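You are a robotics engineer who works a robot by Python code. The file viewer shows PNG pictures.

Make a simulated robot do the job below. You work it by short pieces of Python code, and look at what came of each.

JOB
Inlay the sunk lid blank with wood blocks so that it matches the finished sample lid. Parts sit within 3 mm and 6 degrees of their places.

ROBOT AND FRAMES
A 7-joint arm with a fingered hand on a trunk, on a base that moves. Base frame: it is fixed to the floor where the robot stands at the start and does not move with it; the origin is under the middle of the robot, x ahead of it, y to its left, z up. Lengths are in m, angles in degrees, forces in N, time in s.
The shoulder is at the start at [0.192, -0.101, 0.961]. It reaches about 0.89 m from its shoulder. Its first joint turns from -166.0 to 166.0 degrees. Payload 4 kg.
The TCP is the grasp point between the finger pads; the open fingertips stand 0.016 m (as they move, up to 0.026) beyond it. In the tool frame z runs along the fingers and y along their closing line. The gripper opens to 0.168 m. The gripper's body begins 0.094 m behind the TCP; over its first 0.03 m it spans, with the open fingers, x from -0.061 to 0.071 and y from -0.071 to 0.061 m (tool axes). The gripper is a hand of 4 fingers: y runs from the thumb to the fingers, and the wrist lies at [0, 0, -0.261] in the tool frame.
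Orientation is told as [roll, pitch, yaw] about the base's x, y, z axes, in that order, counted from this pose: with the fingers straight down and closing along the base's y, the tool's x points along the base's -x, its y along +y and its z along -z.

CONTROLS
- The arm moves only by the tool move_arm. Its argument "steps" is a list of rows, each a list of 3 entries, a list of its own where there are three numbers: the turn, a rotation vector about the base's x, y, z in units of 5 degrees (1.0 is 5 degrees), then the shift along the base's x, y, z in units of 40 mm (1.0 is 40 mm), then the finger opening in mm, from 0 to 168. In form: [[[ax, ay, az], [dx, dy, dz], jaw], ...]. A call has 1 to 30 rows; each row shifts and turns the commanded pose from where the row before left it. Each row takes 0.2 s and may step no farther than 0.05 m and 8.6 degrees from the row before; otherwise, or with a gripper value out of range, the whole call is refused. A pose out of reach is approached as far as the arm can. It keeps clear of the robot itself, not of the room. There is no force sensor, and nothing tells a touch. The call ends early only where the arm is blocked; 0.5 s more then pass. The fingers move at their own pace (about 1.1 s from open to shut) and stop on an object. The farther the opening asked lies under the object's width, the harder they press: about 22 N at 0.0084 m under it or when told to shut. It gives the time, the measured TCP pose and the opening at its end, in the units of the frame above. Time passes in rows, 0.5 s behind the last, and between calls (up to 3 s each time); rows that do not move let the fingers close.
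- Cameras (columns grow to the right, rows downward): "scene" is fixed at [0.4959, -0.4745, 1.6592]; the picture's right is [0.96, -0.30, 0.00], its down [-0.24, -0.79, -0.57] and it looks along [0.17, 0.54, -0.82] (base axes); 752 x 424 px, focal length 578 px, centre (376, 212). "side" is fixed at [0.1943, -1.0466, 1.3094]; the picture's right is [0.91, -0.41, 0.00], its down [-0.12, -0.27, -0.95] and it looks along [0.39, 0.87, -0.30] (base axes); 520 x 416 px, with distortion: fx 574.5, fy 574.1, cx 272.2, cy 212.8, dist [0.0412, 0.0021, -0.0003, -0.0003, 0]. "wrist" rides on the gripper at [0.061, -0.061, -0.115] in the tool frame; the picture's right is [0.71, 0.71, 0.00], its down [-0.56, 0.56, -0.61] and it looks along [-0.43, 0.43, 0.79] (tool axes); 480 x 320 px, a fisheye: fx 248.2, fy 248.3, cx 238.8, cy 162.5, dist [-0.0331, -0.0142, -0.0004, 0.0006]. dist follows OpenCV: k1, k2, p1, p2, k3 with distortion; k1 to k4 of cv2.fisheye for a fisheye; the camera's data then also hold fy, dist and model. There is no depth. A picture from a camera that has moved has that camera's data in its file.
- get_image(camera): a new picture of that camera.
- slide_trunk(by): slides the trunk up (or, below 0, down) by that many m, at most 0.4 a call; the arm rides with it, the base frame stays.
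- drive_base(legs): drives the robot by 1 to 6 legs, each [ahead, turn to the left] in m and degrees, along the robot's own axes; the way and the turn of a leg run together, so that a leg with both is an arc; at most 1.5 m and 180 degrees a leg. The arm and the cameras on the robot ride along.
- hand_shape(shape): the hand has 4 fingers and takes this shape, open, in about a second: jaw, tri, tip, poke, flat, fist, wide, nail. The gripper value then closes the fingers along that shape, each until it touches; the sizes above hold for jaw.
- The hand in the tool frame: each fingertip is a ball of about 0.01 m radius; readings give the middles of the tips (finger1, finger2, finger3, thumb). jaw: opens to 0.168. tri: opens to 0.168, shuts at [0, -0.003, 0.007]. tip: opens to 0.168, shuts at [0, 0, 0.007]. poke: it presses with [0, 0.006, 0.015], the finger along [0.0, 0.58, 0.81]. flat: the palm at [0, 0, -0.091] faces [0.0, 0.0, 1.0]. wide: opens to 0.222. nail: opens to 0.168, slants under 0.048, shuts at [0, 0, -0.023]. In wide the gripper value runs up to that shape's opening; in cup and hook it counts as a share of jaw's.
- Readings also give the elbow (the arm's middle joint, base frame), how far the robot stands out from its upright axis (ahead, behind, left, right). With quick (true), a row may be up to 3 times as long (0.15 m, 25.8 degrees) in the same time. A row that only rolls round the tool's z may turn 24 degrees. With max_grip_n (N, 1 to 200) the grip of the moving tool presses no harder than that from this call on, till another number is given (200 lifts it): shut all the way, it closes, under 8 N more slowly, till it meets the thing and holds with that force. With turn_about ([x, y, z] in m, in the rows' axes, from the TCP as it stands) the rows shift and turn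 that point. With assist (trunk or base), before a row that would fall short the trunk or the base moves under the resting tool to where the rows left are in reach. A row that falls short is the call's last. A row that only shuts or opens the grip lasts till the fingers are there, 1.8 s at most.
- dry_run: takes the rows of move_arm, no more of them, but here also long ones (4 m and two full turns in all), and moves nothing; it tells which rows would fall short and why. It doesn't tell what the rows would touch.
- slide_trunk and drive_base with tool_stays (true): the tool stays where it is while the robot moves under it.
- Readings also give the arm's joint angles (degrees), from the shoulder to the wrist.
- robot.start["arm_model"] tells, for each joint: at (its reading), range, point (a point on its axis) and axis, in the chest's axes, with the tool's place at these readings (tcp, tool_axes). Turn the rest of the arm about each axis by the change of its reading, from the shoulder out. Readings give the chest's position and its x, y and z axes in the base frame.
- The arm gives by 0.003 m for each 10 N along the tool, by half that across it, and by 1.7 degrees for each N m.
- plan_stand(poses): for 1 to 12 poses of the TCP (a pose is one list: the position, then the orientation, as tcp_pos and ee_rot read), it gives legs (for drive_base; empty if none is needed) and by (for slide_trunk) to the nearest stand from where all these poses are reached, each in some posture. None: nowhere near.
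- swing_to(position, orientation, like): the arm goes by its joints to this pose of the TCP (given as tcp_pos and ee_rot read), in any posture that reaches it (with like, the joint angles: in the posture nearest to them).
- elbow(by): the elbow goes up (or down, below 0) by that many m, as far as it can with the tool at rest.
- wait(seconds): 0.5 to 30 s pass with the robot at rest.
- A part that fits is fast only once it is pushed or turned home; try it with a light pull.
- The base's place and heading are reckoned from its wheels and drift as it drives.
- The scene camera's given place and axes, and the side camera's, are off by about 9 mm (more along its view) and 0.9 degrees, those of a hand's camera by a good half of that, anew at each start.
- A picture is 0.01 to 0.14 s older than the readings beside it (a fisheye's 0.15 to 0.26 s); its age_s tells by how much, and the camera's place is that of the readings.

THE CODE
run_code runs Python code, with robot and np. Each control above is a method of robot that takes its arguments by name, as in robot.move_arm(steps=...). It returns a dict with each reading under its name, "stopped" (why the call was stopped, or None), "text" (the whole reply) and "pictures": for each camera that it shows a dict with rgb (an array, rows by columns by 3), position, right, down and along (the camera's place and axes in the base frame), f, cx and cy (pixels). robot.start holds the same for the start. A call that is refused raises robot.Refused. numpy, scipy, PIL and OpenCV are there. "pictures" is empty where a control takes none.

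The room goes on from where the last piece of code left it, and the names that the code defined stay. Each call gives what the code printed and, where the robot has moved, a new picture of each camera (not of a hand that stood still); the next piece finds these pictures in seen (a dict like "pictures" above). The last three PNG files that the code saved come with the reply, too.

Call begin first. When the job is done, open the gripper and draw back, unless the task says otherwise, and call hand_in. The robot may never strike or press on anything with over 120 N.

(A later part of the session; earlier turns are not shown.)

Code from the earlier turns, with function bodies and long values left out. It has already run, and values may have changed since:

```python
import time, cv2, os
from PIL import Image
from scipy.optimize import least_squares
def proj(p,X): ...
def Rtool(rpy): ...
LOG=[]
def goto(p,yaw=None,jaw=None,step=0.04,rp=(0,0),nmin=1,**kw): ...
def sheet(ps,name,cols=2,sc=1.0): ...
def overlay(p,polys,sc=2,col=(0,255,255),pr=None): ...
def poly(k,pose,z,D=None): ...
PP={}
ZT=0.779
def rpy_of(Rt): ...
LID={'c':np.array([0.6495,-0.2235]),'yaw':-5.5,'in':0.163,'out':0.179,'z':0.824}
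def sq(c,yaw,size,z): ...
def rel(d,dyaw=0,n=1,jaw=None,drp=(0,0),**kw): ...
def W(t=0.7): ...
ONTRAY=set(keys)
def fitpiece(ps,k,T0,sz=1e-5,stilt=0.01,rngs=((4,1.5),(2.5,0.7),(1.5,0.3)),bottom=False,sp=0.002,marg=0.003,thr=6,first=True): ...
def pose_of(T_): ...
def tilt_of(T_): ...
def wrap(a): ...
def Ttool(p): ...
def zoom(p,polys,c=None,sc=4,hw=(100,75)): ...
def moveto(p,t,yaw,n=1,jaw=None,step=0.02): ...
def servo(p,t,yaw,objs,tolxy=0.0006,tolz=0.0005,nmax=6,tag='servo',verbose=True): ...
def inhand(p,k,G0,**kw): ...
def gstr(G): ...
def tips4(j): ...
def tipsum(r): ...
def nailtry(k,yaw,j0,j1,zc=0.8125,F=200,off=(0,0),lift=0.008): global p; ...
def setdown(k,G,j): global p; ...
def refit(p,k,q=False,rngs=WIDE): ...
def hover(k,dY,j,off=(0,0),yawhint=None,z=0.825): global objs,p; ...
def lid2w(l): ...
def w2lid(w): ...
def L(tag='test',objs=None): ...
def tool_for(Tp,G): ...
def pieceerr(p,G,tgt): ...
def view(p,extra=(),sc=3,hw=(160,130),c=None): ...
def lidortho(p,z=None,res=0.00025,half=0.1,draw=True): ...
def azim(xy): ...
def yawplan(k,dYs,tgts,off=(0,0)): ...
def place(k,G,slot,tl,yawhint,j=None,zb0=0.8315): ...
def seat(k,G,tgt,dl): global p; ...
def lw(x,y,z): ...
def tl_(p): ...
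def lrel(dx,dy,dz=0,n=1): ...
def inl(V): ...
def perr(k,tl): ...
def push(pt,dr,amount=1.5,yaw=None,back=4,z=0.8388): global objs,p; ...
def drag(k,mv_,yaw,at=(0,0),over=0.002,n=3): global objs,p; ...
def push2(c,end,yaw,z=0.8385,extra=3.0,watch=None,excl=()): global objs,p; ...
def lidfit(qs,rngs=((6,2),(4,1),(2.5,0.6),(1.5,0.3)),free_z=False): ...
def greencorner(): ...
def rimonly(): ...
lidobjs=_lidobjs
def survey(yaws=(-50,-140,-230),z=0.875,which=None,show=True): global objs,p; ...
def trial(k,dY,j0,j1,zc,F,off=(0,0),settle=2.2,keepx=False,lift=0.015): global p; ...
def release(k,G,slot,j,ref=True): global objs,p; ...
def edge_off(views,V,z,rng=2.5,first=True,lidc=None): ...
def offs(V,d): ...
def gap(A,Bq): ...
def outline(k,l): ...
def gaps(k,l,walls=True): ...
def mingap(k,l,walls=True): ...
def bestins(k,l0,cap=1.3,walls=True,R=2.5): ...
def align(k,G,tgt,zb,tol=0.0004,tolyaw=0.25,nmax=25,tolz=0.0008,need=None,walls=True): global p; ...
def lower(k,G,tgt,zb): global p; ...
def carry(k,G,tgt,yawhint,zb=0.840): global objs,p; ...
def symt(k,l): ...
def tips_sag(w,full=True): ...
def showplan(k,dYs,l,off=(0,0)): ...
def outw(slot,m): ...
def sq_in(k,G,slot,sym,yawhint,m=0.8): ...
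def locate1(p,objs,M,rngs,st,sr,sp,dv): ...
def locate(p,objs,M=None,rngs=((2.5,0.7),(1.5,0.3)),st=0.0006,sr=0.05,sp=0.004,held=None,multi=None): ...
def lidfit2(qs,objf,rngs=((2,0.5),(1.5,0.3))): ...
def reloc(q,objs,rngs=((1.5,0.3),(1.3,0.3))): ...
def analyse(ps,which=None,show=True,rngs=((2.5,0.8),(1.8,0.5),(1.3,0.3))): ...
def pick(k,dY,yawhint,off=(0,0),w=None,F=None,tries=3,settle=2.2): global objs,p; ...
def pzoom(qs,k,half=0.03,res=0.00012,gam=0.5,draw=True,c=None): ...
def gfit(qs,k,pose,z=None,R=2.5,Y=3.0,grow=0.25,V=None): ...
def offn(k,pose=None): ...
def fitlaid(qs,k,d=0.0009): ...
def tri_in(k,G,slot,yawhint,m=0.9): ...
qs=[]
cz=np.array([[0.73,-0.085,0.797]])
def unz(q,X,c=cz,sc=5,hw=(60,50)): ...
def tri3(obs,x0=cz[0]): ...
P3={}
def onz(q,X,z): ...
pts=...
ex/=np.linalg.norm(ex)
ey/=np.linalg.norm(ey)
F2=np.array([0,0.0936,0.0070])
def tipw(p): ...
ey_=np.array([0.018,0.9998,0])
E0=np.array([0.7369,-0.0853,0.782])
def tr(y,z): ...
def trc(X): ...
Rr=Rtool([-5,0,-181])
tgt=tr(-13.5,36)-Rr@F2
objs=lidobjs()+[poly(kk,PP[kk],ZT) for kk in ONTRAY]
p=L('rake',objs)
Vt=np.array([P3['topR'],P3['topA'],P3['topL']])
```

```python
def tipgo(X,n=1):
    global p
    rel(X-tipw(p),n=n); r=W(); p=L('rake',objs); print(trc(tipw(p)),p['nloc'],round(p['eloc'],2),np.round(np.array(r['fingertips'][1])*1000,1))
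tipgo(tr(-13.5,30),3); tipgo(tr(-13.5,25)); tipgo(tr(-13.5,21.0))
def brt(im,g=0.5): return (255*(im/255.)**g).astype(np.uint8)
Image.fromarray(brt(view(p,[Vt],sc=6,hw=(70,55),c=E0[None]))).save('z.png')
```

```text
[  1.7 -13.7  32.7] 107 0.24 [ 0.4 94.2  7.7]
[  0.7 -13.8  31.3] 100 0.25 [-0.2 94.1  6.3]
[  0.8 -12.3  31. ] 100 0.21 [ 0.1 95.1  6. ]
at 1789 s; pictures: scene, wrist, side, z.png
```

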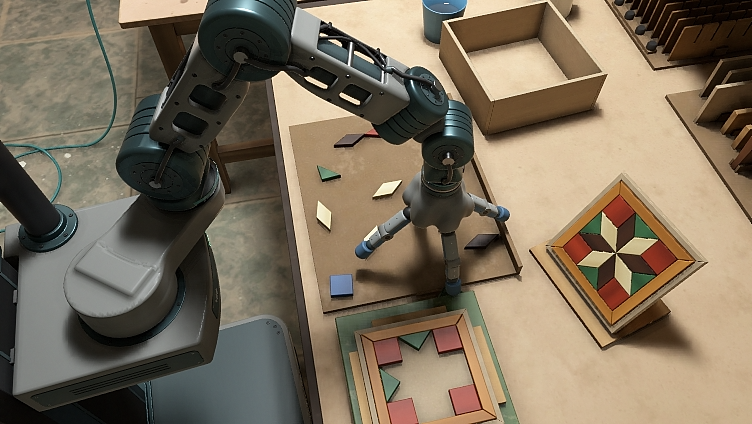

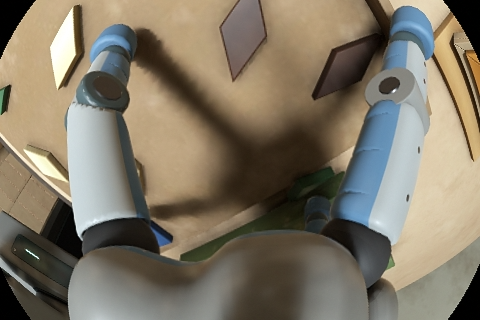

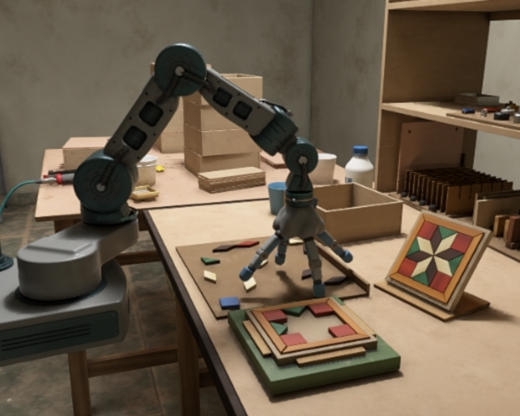

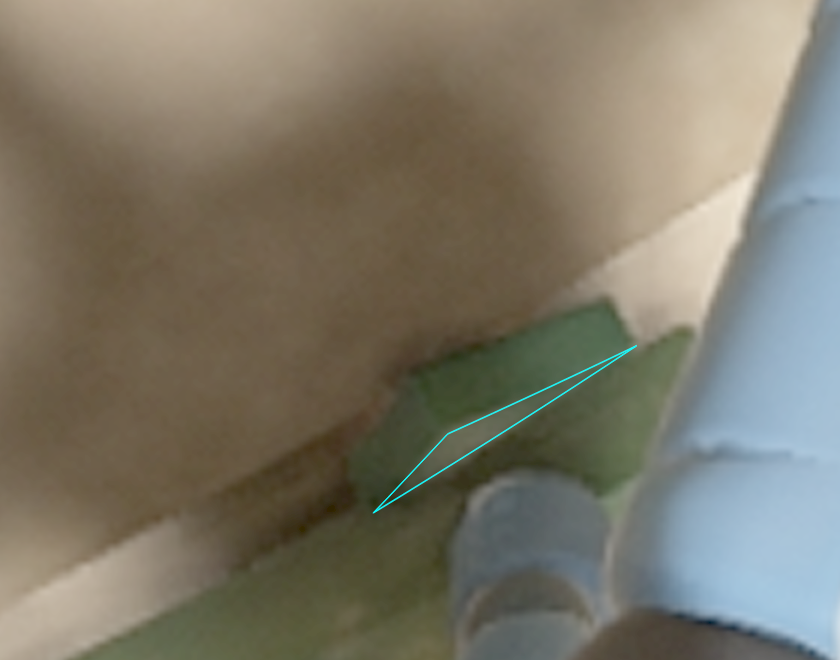

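```python
print(rpy_of(p['Rt']),p['t'],p['rpy'],p['tcp'],np.round(np.array(p['tips'])*1000,1)); pc_=p
rel([0,0,0.022],n=3); r=W(); p=L('rake',objs); print(trc(tipw(p)),rpy_of(p['Rt']),p['t'],r['ee_rot'],r['tcp_pos'])
for q in LOG[-5:]: print(q['tag'],q['tcp'],q['rpy'],np.round(q['t'],4),rpy_of(q['Rt']).round(2))
```

```text
[ -0.1479   0.5686 179.6426] [ 0.738  -0.0041  0.8203] [ -0.2   0.6 179.6] [ 0.7377 -0.0063  0.8203] [[ 124.6   -0.3  -13.3]
 [   0.1   95.1    6. ]
 [-124.1    0.8  -13.2]
 [   1.2  -94.5    7.4]]
[ -0.4 -14.2  33.9] [ -4.8448  -0.0378 179.2987] [ 0.7373 -0.0068  0.8308] [-4.9, 0.1, 179.2] [0.7355, -0.0078, 0.8308]
rake [ 0.7401 -0.0054  0.8431] [ -4.8  -0.1 179.4] [ 0.7398 -0.0052  0.8427] [ -4.88  -0.03 179.21]
rake [ 0.7371 -0.0061  0.8282] [ -4.    0.1 179.4] [ 0.7393 -0.0062  0.8284] [ -4.12   0.05 179.37]
rake [ 0.7371 -0.0063  0.8238] [ -2.5   0.4 179.5] [ 0.7382 -0.0059  0.8243] [ -2.43   0.26 179.5 ]
rake [ 0.7377 -0.0063  0.8203] [ -0.2   0.6 179.6] [ 0.738  -0.0041  0.8203] [ -0.15   0.57 179.64]
rake [ 0.7355 -0.0078  0.8308] [ -4.9   0.1 179.2] [ 0.7373 -0.0068  0.8308] [ -4.84  -0.04 179.3 ]
at 1791 s; pictures: scene, wrist, side
```

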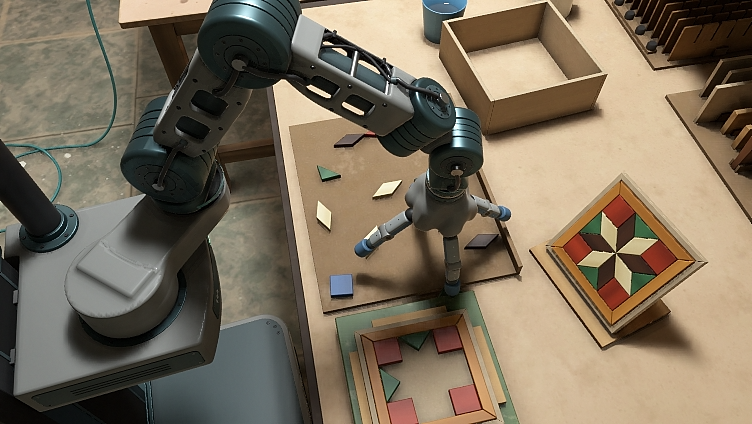

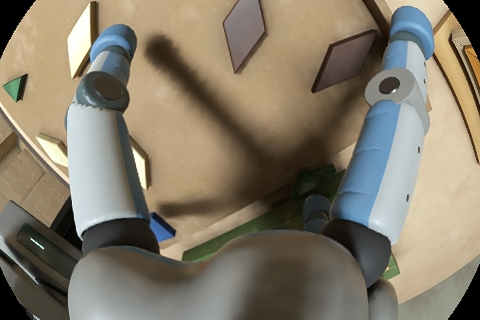

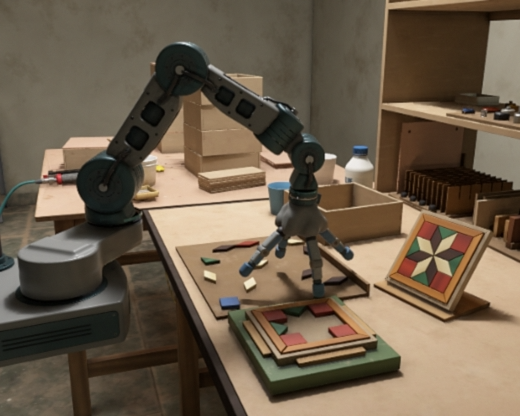

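```python
def circ(c,r,q):
    v=c-q['C']['position']; v/=np.linalg.norm(v); a=np.cross(v,[0,0,1]); a/=np.linalg.norm(a); b=np.cross(v,a)
    return np.array([c+r*(np.cos(t)*a+np.sin(t)*b) for t in np.linspace(0,2*np.pi,24,endpoint=False)])
jt=np.array([[0.68,-0.1035,0.812],[0.768,-0.1122,0.812],[0.768,-0.1122,0.782],[0.68,-0.1035,0.782]])
ims=[brt(zoom(q,[Vt,circ(tipw(q),0.010,q),jt],sc=7,hw=(55,50),c=tr(-15,25)[None])) for q in (LOG[-5],pc_)]
sheet(ims,'z.png',2)
s=seen['scene']['rgb']; sd=seen['side']['rgb']
Image.fromarray(np.hstack([brt(cv2.resize(s[250:330,410:500],None,fx=8,fy=8,interpolation=cv2.INTER_CUBIC),0.7),brt(cv2.resize(sd[260:324,280:360],None,fx=10,fy=10,interpolation=cv2.INTER_CUBIC),0.7)])).save('y.png')
```

```text
at 1791 s; pictures: z.png, y.png
```

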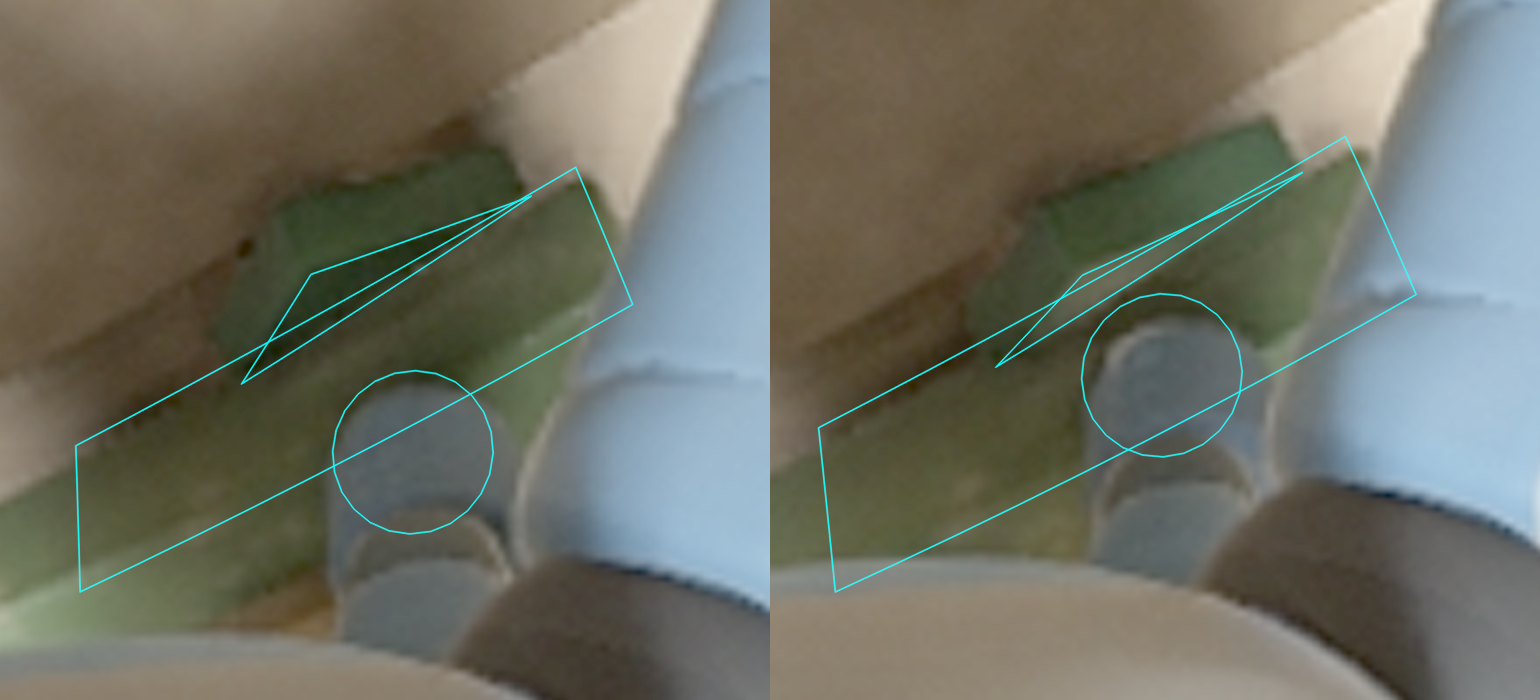

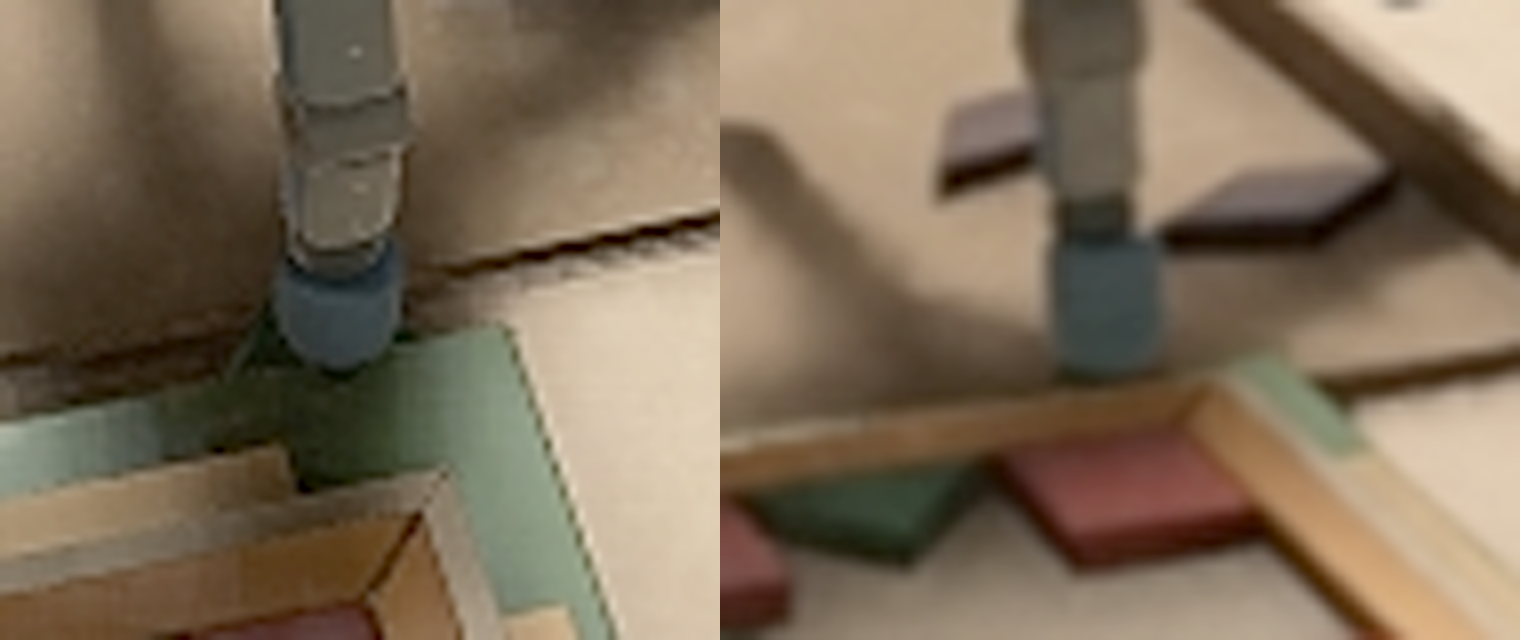

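```python
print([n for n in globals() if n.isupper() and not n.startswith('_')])
def fixview(name,c,hw,sc,polys):
    q=dict(seen[name]); u=np.round(proj(q,c[None])[0]).astype(int); im=overlay(q,polys,sc)
    return brt(im[(u[1]-hw[1])*sc:(u[1]+hw[1])*sc,(u[0]-hw[0])*sc:(u[0]+hw[0])*sc],0.7)
def circ2(c,r,name): return circ(c,r,{'C':seen[name]})
tw=tipw(p); others=[p['t']+p['Rt']@np.array(a) for a in p['tips']]
ims=[fixview(n,tw-[0,0.02,0],(50,45),8,[circ2(a,0.01,n) for a in others]+[o for o in lidobjs() if not isinstance(o,tuple)]+[Vt,sq(LID['c'],LID['yaw'],0.24,0.806)]) for n in ('scene','side')]
sheet(ims,'z.png',2)
```

```text
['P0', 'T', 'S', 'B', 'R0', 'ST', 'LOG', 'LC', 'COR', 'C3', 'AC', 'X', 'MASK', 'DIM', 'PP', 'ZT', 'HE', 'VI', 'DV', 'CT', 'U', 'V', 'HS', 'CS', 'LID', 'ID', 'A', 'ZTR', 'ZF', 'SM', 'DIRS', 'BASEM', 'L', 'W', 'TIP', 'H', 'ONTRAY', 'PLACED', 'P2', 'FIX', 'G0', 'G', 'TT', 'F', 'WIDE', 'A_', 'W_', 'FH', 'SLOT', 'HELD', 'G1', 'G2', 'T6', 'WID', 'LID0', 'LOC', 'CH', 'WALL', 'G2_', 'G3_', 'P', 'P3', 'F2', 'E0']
at 1791 s; pictures: z.png
```

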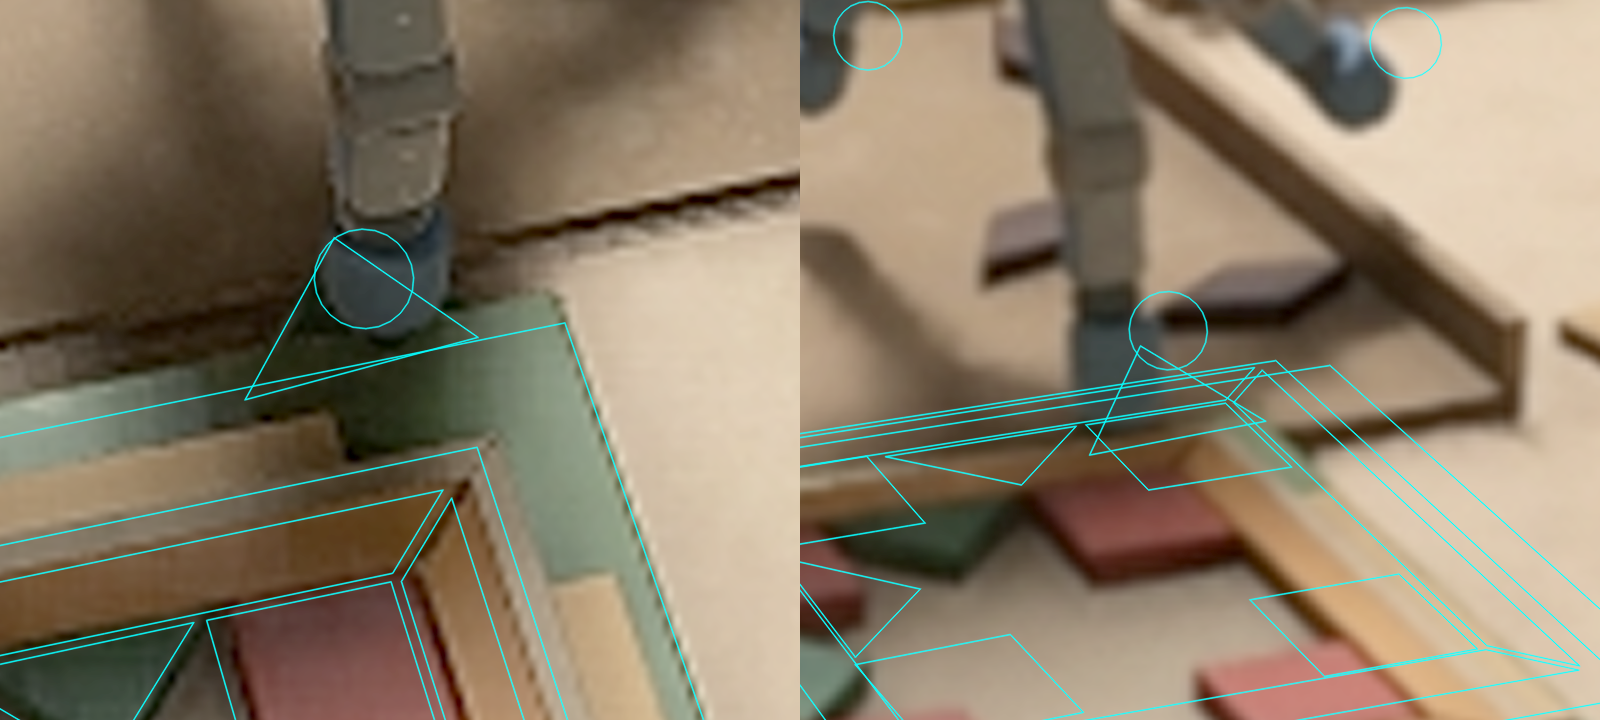

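```python
rel([0,0,0.003]); W(); p=L('rake',objs); tipgo(tr(-8.5,36))
roll0=rpy_of(p['Rt'])[0]; print(roll0)
for i in range(7):
    rel([0,0,-0.002]); r=W(); p=L('rake',objs); dr=rpy_of(p['Rt'])[0]-roll0; print(trc(tipw(p)),'tilt',round(dr,2))
    if dr>0.5: break
Image.fromarray(brt(zoom(p,[Vt,circ(tipw(p),0.010,p)],sc=7,hw=(55,50),c=tr(-15,25)[None]))).save('z.png')
```

```text
Traceback (most recent call last):
  File "code52", line 42, in L
    p=snap(tag); return locate(p,objs or lidobjs(),st=0.0008,held=HELD[0])
                        ~~~~~~^^^^^^^^^^^^^^^^^^^^^^^^^^^^^^^^^^^^^^^^^^^^
  File "code96", line 18, in locate
    M=fmask(p) if M is None else M; p['M']=M
      ~~~~~^^^
  File "code21", line 22, in fmask
    uv=proj(q,circ(q,c,rr)); cv2.fillPoly(M,[np.round(uv).astype(np.int32)],1)
              ~~~~^^^^^^^^
  File "code118", line 2, in circ
    v=c-q['C']['position']; v/=np.linalg.norm(v); a=np.cross(v,[0,0,1]); a/=np.linalg.norm(a); b=np.cross(v,a)
        ~^^^^^
TypeError: 'float' object is not subscriptable
at 1793 s; pictures: scene, wrist, side
```

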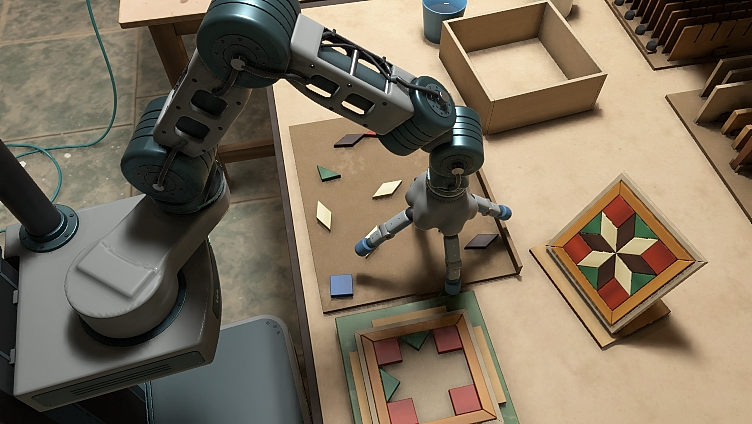

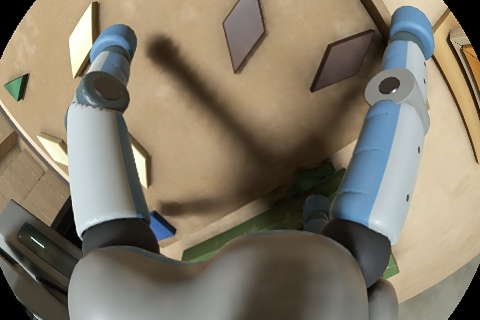

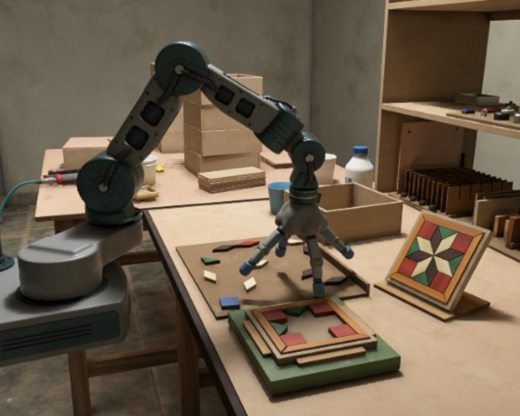

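```python
def circ(q,c,r):
    v=np.array(c)-q['position']; D=np.linalg.norm(v); v=v/D; a=np.cross(v,q['down']); a/=np.linalg.norm(a); b=np.cross(v,a); r2=r/np.sqrt(max(1-(r/D)**2,0.2))
    return np.array([c+r2*(np.cos(t)*a+np.sin(t)*b) for t in np.linspace(0,2*np.pi,20,endpoint=False)])
import types
new={'tr','tri3','unz','onz','brt','tipw','P3','F2','E0','ex','ey','pts','qs','s','sd','old','src','offn','outw','pzoom','jt','Vt','Rr','tw','others','ims','cz','gfit','reloc','P','n','gr','f','fin','lf','li'}
def gl(co):
    import dis
    o={i.argval for i in dis.get_instructions(co) if i.opname=='LOAD_GLOBAL'}
    for c in co.co_consts:
        if isinstance(c,types.CodeType): o|=gl(c)
    return o
for nme,fn in list(globals().items()):
    if isinstance(fn,types.FunctionType) and fn.__code__.co_filename.startswith(('code','<')):
        u=gl(fn.__code__)&new
        if u: print(nme,fn.__code__.co_filename,u)
p=L('rake',objs); print(trc(tipw(p)),p['nloc'],p['eloc'])
```

```text
onz code113 {'cz', 'unz'}
greencorner code70 {'onz'}
analyse <string> {'reloc'}
edge_off code75 {'onz'}
tipw code115 {'F2'}
tr code115 {'E0'}
trc code115 {'E0'}
tipgo code116 {'tipw'}
fixview code119 {'brt'}
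[ -0.8 -14.   35.7] 107 0.1705639789980726
at 1793 s; pictures: none, as the robot has not moved
```

```python
tipgo(tr(-8.5,36))
roll0=rpy_of(p['Rt'])[0]; print(roll0)
for i in range(7):
    rel([0,0,-0.002]); r=W(); p=L('rake',objs); dr=rpy_of(p['Rt'])[0]-roll0; print(trc(tipw(p)),'tilt',round(dr,2))
    if dr>0.5: break
def rakeview(): Image.fromarray(brt(zoom(p,[Vt],sc=7,hw=(60,50),c=tr(-10,20)[None]))).save('z.png')
rakeview()
```

```text
[-0.4 -8.7 35.9] 115 0.14 [ 0.  93.2  7.2]
-4.826504668865393
[-0.  -7.8 34.7] tilt -0.06
[-1.5 -8.4 31.8] tilt -0.04
[-1.5 -8.3 30.6] tilt -0.11
[-2.5 -7.9 27.3] tilt -0.16
[-2.2 -7.9 25.9] tilt -0.09
[-1.6 -8.9 24. ] tilt -0.02
[-1.5 -9.  22. ] tilt 0.04
at 1803 s; pictures: scene, wrist, side, z.png
```

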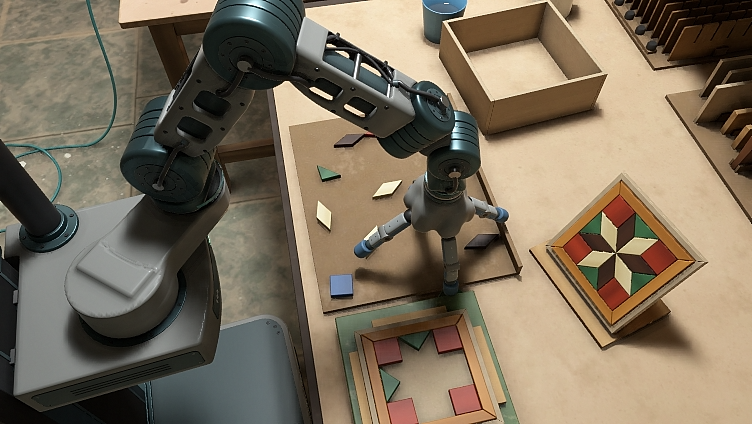

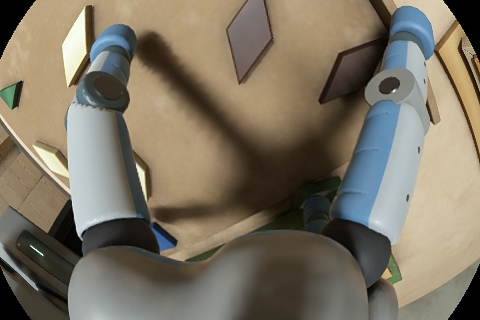

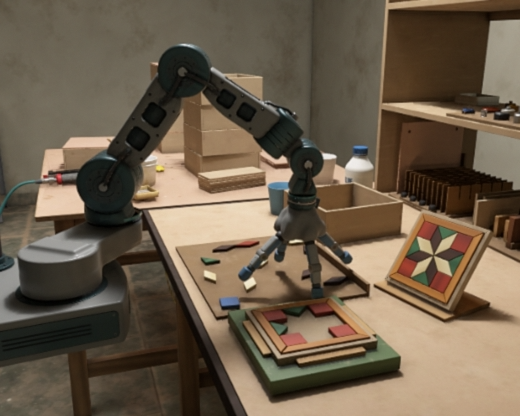

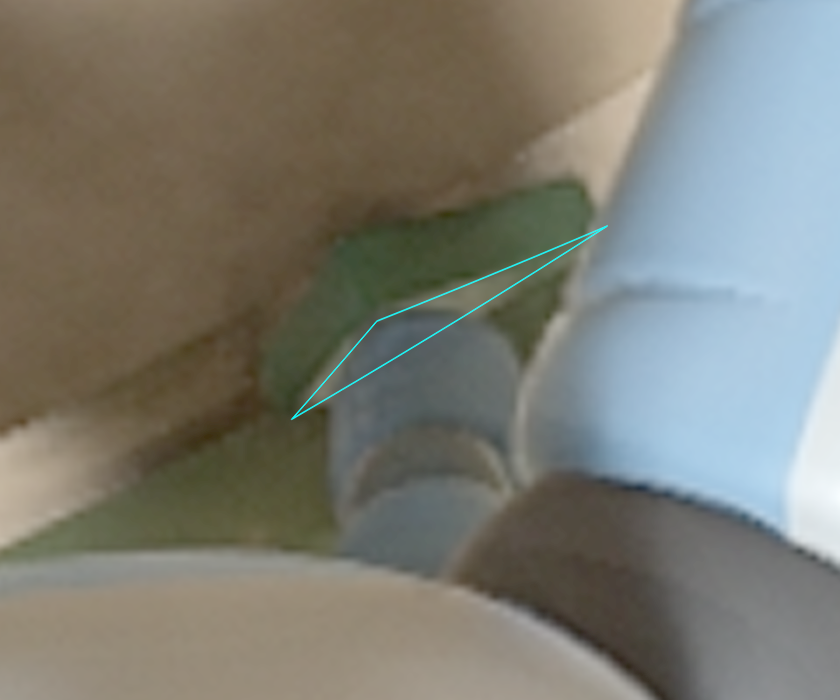

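```python
ims=[]
for i in range(4):
    rel([0,0,-0.0015]); r=W(); p=L('rake',objs); dr=rpy_of(p['Rt'])[0]-roll0; print(trc(tipw(p)),'tilt',round(dr,2),p['nloc'],round(p['eloc'],2),np.round(p['dv'][:3]*1000,1))
    ims.append(brt(zoom(p,[Vt],sc=6,hw=(50,45),c=tr(-10,20)[None])))
    if dr>0.45: break
sheet(ims,'z.png',2)
```

```text
[-1.2 -8.2 21.1] tilt 0.23 97 0.23 [-0.6  1.2  0.5]
[-1.1 -7.8 21.2] tilt 0.58 97 0.2 [0.5 0.4 0. ]
at 1805 s; pictures: scene, wrist, side, z.png
```

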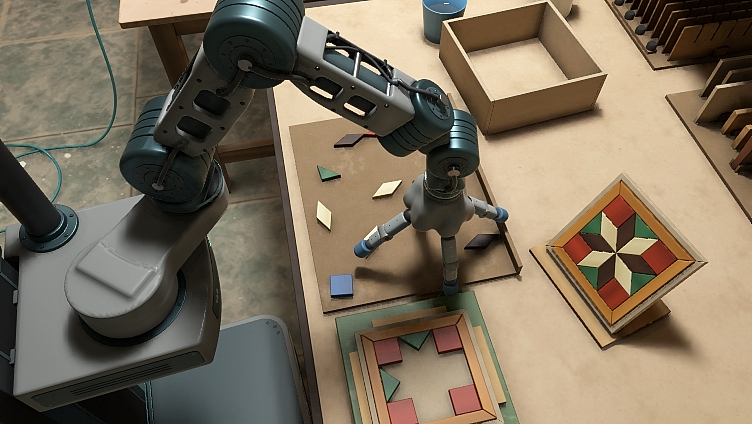

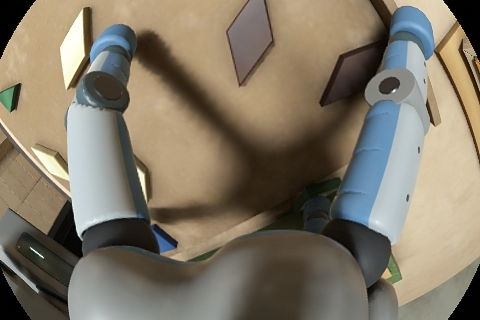

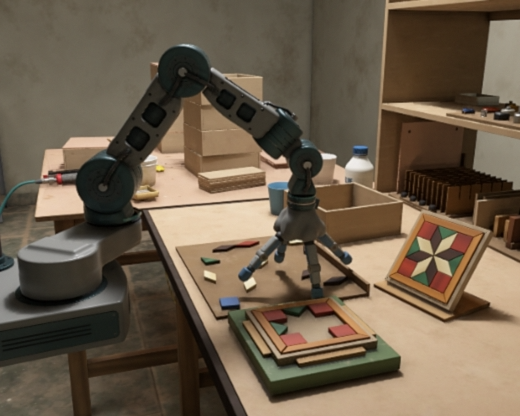

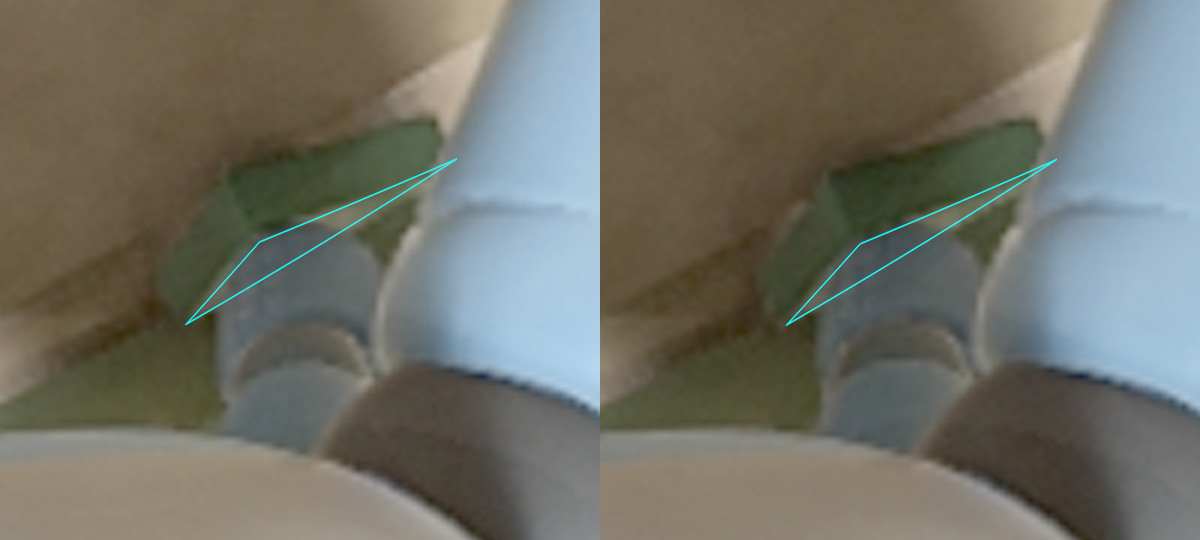

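```python
ims=[]
for dz in (1.2,1.2,0.8,0.5,0.2,0):
    rel(ey_*0.003+[0,0,dz/1000]); r=W(); p=L('rake',objs); dr=rpy_of(p['Rt'])[0]-roll0; print(trc(tipw(p)),'tilt',round(dr,2),np.round(np.array(r['fingertips'][1])*1000,1))
    ims.append(brt(zoom(p,[],sc=5,hw=(50,45),c=tr(-5,20)[None])))
    if dr>1.8: break
sheet(ims,'z.png',3)
```

```text
[-1.3 -5.7 22.4] tilt 0.6 [-0.2 94.7  5.8]
[-0.8 -1.9 24.8] tilt 0.77 [-0.2 92.   6.6]
[-0.8  1.4 24.9] tilt 0.55 [ 0.  92.4  7.1]
[-1.7  4.2 24. ] tilt 0.45 [ 0.2 93.8  6.7]
[-1.7  6.3 24.6] tilt 0.55 [ 0.5 94.   7.8]
[-2.   8.9 24.6] tilt 0.51 [-0.4 92.   7.1]
at 1813 s; pictures: scene, wrist, side, z.png
```

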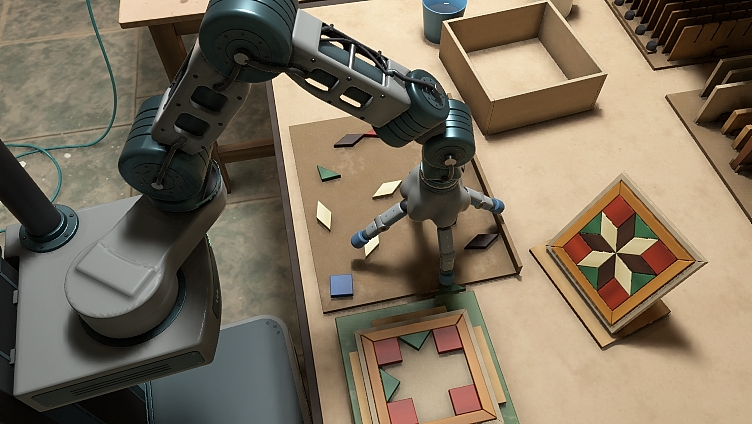

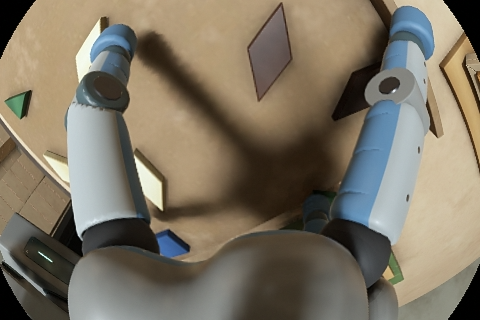

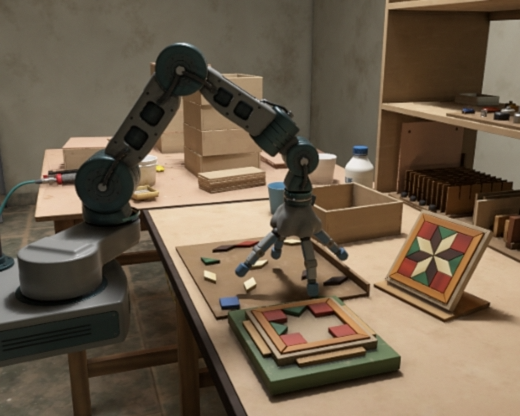

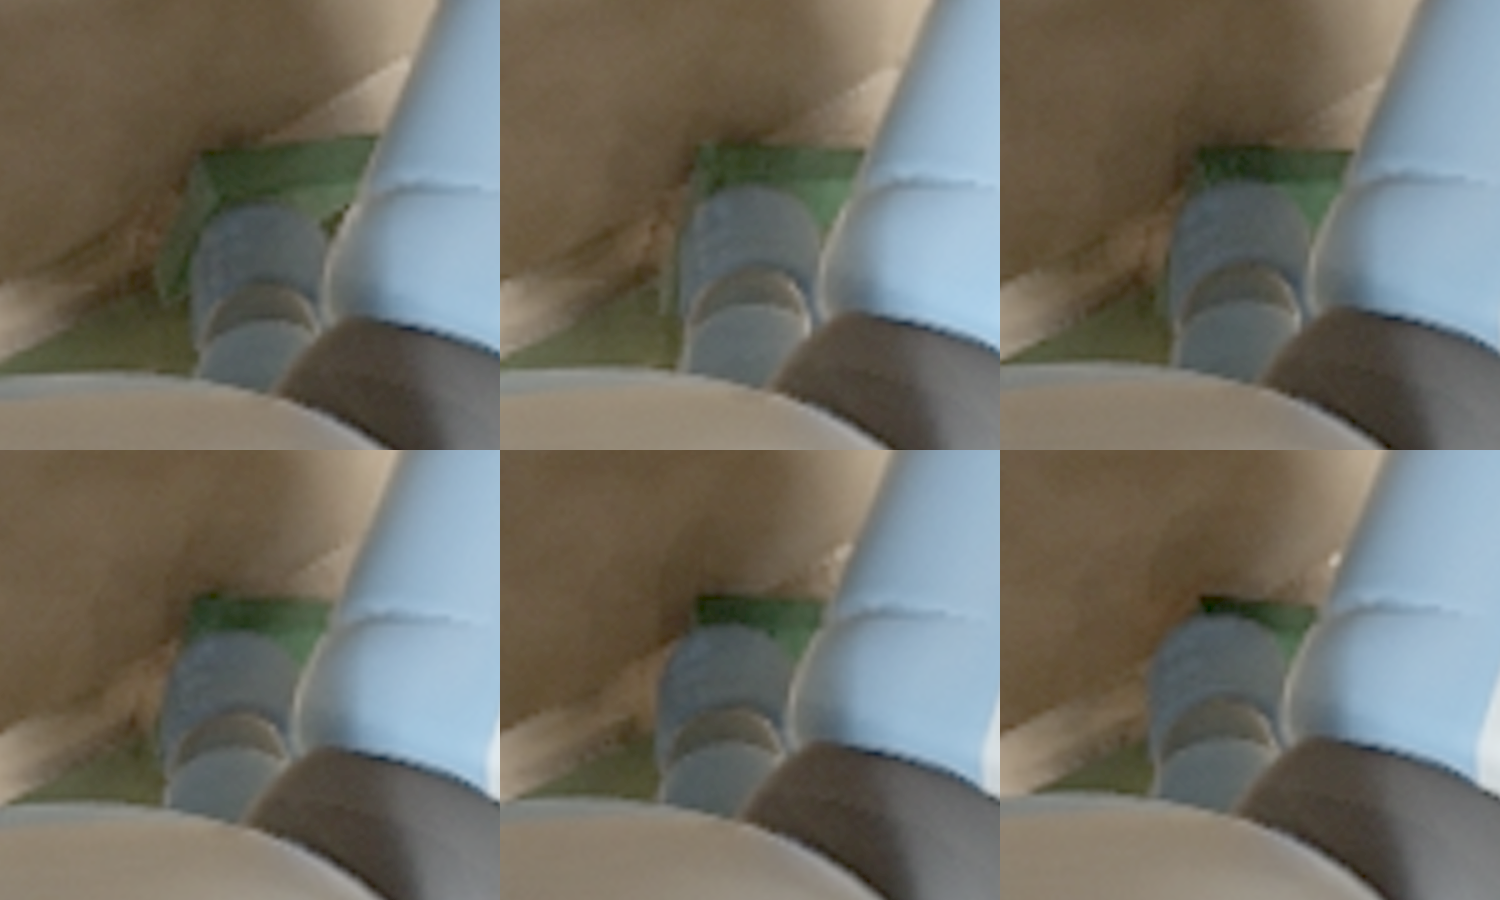

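```python
rel(-ey_*0.008,n=3); rel(-ey_*0.006+[0,0,-0.001],n=3); rel([0,0,0.012],n=4); rel([0,0,0.04],n=3)
def lookG(c,yaws=(-140,-230,-50)):
    out=[]
    for y in yaws:
        goto(np.r_[c,0.885],y); W(); q=L('look',lidobjs()+[poly(kk,PP[kk],ZT) for kk in ONTRAY]); out.append(q); print(q['nloc'],round(q['eloc'],2),np.round(q['dv'][:3]*1000,1))
    return out
qs=lookG([0.73,-0.085])
sheet([zoom(q,[Vt],c=cz,sc=5,hw=(60,50)) for q in qs],'z.png',3)
```

```text
295 0.38 [-0.9 -0.7  0.5]
307 0.23 [ 0.  -0.3  0.6]
253 0.21 [ 0.2 -0.3  1. ]
at 1830 s; pictures: scene, wrist, side, z.png
```

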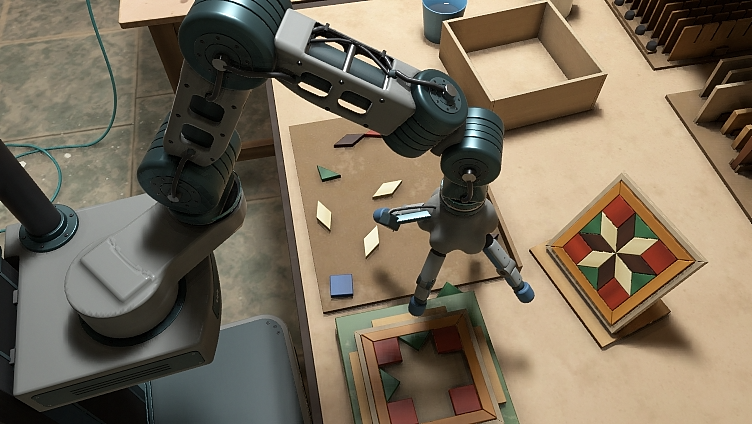

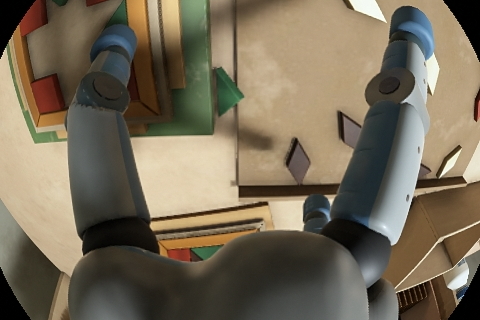

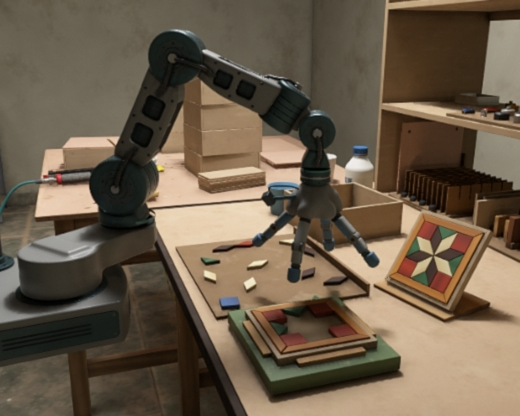

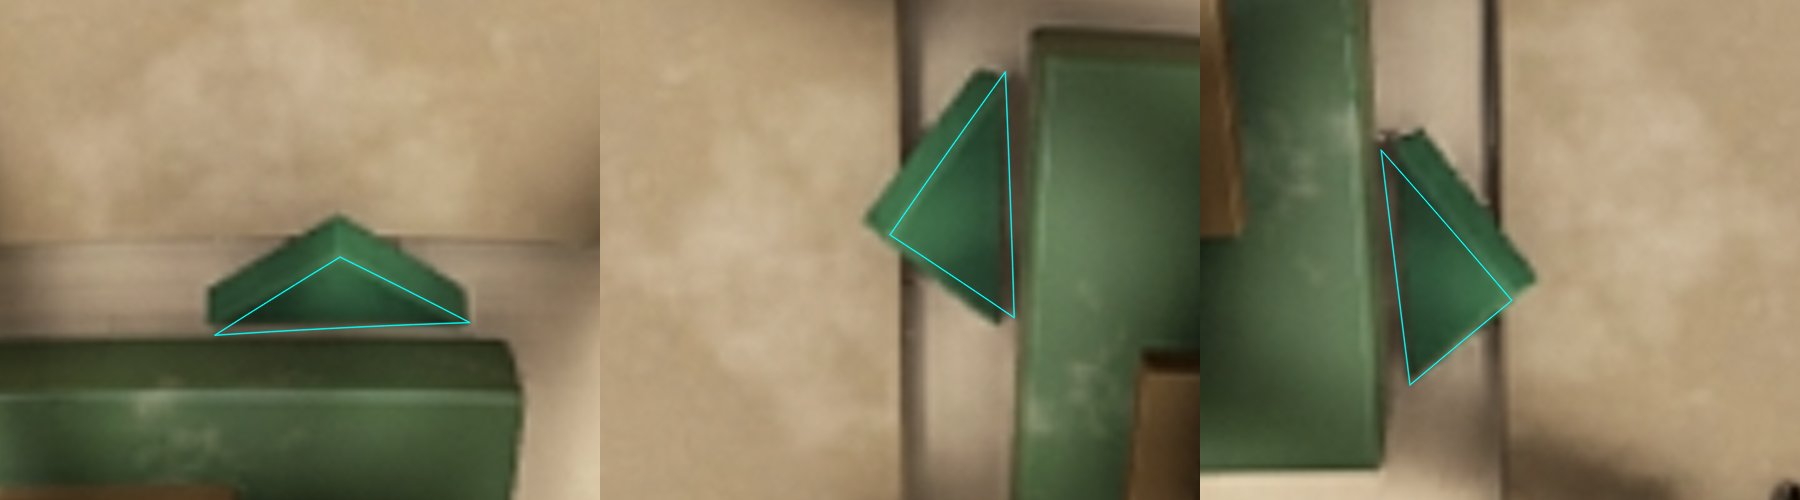

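```python
ux=np.array([0.9967,-0.0812,0]); uy=np.array([0.0812,0.9967,0])
def tr(x,y,z): return E0+ux*x/1000+uy*y/1000+[0,0,z/1000]
def trc(X): d=X-E0; return np.round([d@ux*1000,d@uy*1000,d[2]*1000],1)
RP=(-7,2); Rr=Rtool([*RP,-184.6]); tg=tr(-43,-8.0,12)-Rr@F2
print([np.round(tg+Rr@np.array(a),3) for a in ([0.124,0,-0.0127],[-0.124,0,-0.0127],[0,-0.094,0.007])])
if (Rr@[0.124,0,0])[2]*(Rr@[0.124,0,0])[0]<0: RP=(-7,-2); Rr=Rtool([*RP,-184.6]); tg=tr(-43,-8.0,12)-Rr@F2
print(RP,[np.round(tg+Rr@np.array(a),3) for a in ([0.124,0,-0.0127],[-0.124,0,-0.0127],[0,-0.094,0.007])])
goto(np.r_[tg[:2],0.885],-184.6,rp=RP); goto(tg+[0,0,0.03],-184.6,rp=RP,step=0.015); W()
objs=lidobjs()+[poly(kk,PP[kk],ZT) for kk in ONTRAY]; p=L('rake',objs); tipgo(tr(-43,-8,36)); e0=rpy_of(p['Rt']); print(e0)
for i in range(6):
    rel([0,0,-0.004]); r=W(); p=L('rake',objs); de=rpy_of(p['Rt'])-e0; print(trc(tipw(p)),'tilt',de.round(2))
    if np.abs(de[:2]).max()>0.45: break
Image.fromarray(brt(zoom(p,[],sc=7,hw=(60,50),c=tr(-25,-10,15)[None]))).save('z.png')
```

```text
[array([ 0.823, -0.009,  0.829]), array([0.576, 0.01 , 0.821]), array([0.708, 0.096, 0.817])]
(-7, 2) [array([ 0.823, -0.009,  0.829]), array([0.576, 0.01 , 0.821]), array([0.708, 0.096, 0.817])]
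[-43.2  -7.8  35.9] 115 0.22 [ 1.2 92.7  7.4]
[ -6.5026   1.8491 175.5655]
[-43.   -7.8  31.5] tilt [-0.12 -0.06 -0.04]
[-43.   -7.6  26.5] tilt [-0.12 -0.08 -0.01]
[-43.   -7.6  23.5] tilt [-0.06  0.06  0.06]
[-43.6  -8.7  20.3] tilt [-0.11  0.05 -0.04]
[-43.5  -8.7  15.9] tilt [-0.18 -0.   -0.04]
[-43.2  -8.3  13.1] tilt [-0.04 -0.01  0.08]
at 1846 s; pictures: scene, wrist, side, z.png
```

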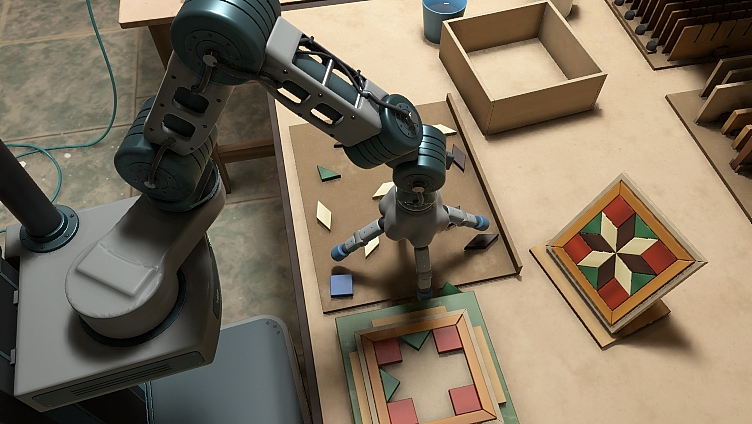

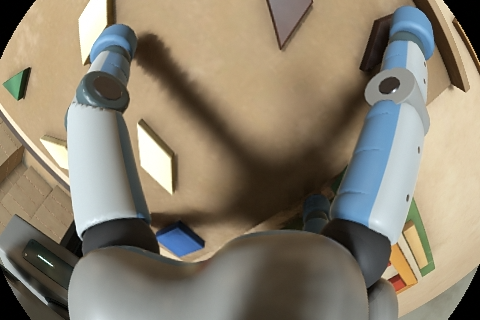

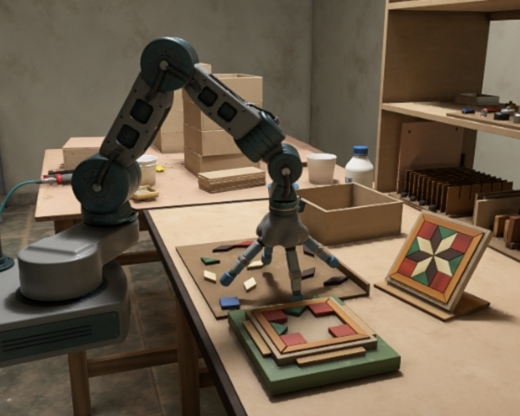

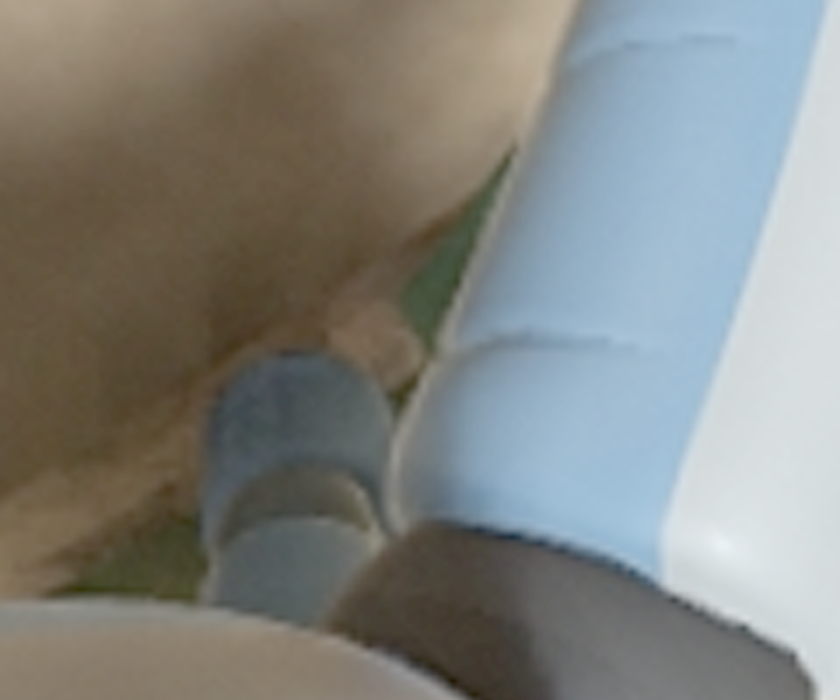

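```python
def scv(c=(465,290),hw=(50,35),sc=5):
    s_=robot.get_image(camera='scene')['pictures']['scene']['rgb']; return brt(cv2.resize(s_[c[1]-hw[1]:c[1]+hw[1],c[0]-hw[0]:c[0]+hw[0]],None,fx=sc,fy=sc,interpolation=cv2.INTER_CUBIC),0.7)
ims=[]
for x in (-28,-21,-14,-6,2,10):
    rel(tr(x,-8.3,13)-tipw(p),n=3); r=W(); p=L('rake',objs); de=rpy_of(p['Rt'])-e0; c_=trc(tipw(p)); print(c_,'tilt',de.round(2),np.round(np.array(r['fingertips'][1])*1000,1)); ims.append(scv())
    if np.abs(de).max()>0.7 or c_[0]<x-2.5: break
sheet(ims,'z.png',3)
```

```text
[-27.   -8.8  13.9] tilt [-0.12  0.06  0.03] [ 1.2 92.7  7.4]
[-20.4  -7.1  12.4] tilt [-0.07  0.01  0.02] [ 1.2 92.7  7.4]
[-15.1  -7.7  12.7] tilt [-0.11  0.03  0.05] [ 1.2 92.7  7.4]
[-5.8 -8.7 12.9] tilt [-0.04  0.06  0.02] [ 1.2 92.7  7.4]
[ 3.2 -7.9 12.2] tilt [-0.12  0.03  0.06] [ 1.2 92.7  7.4]
[ 8.7 -8.8 12.6] tilt [-0.06  0.03 -0.  ] [ 1.2 92.7  7.4]
at 1856 s; pictures: scene, wrist, side, z.png
```

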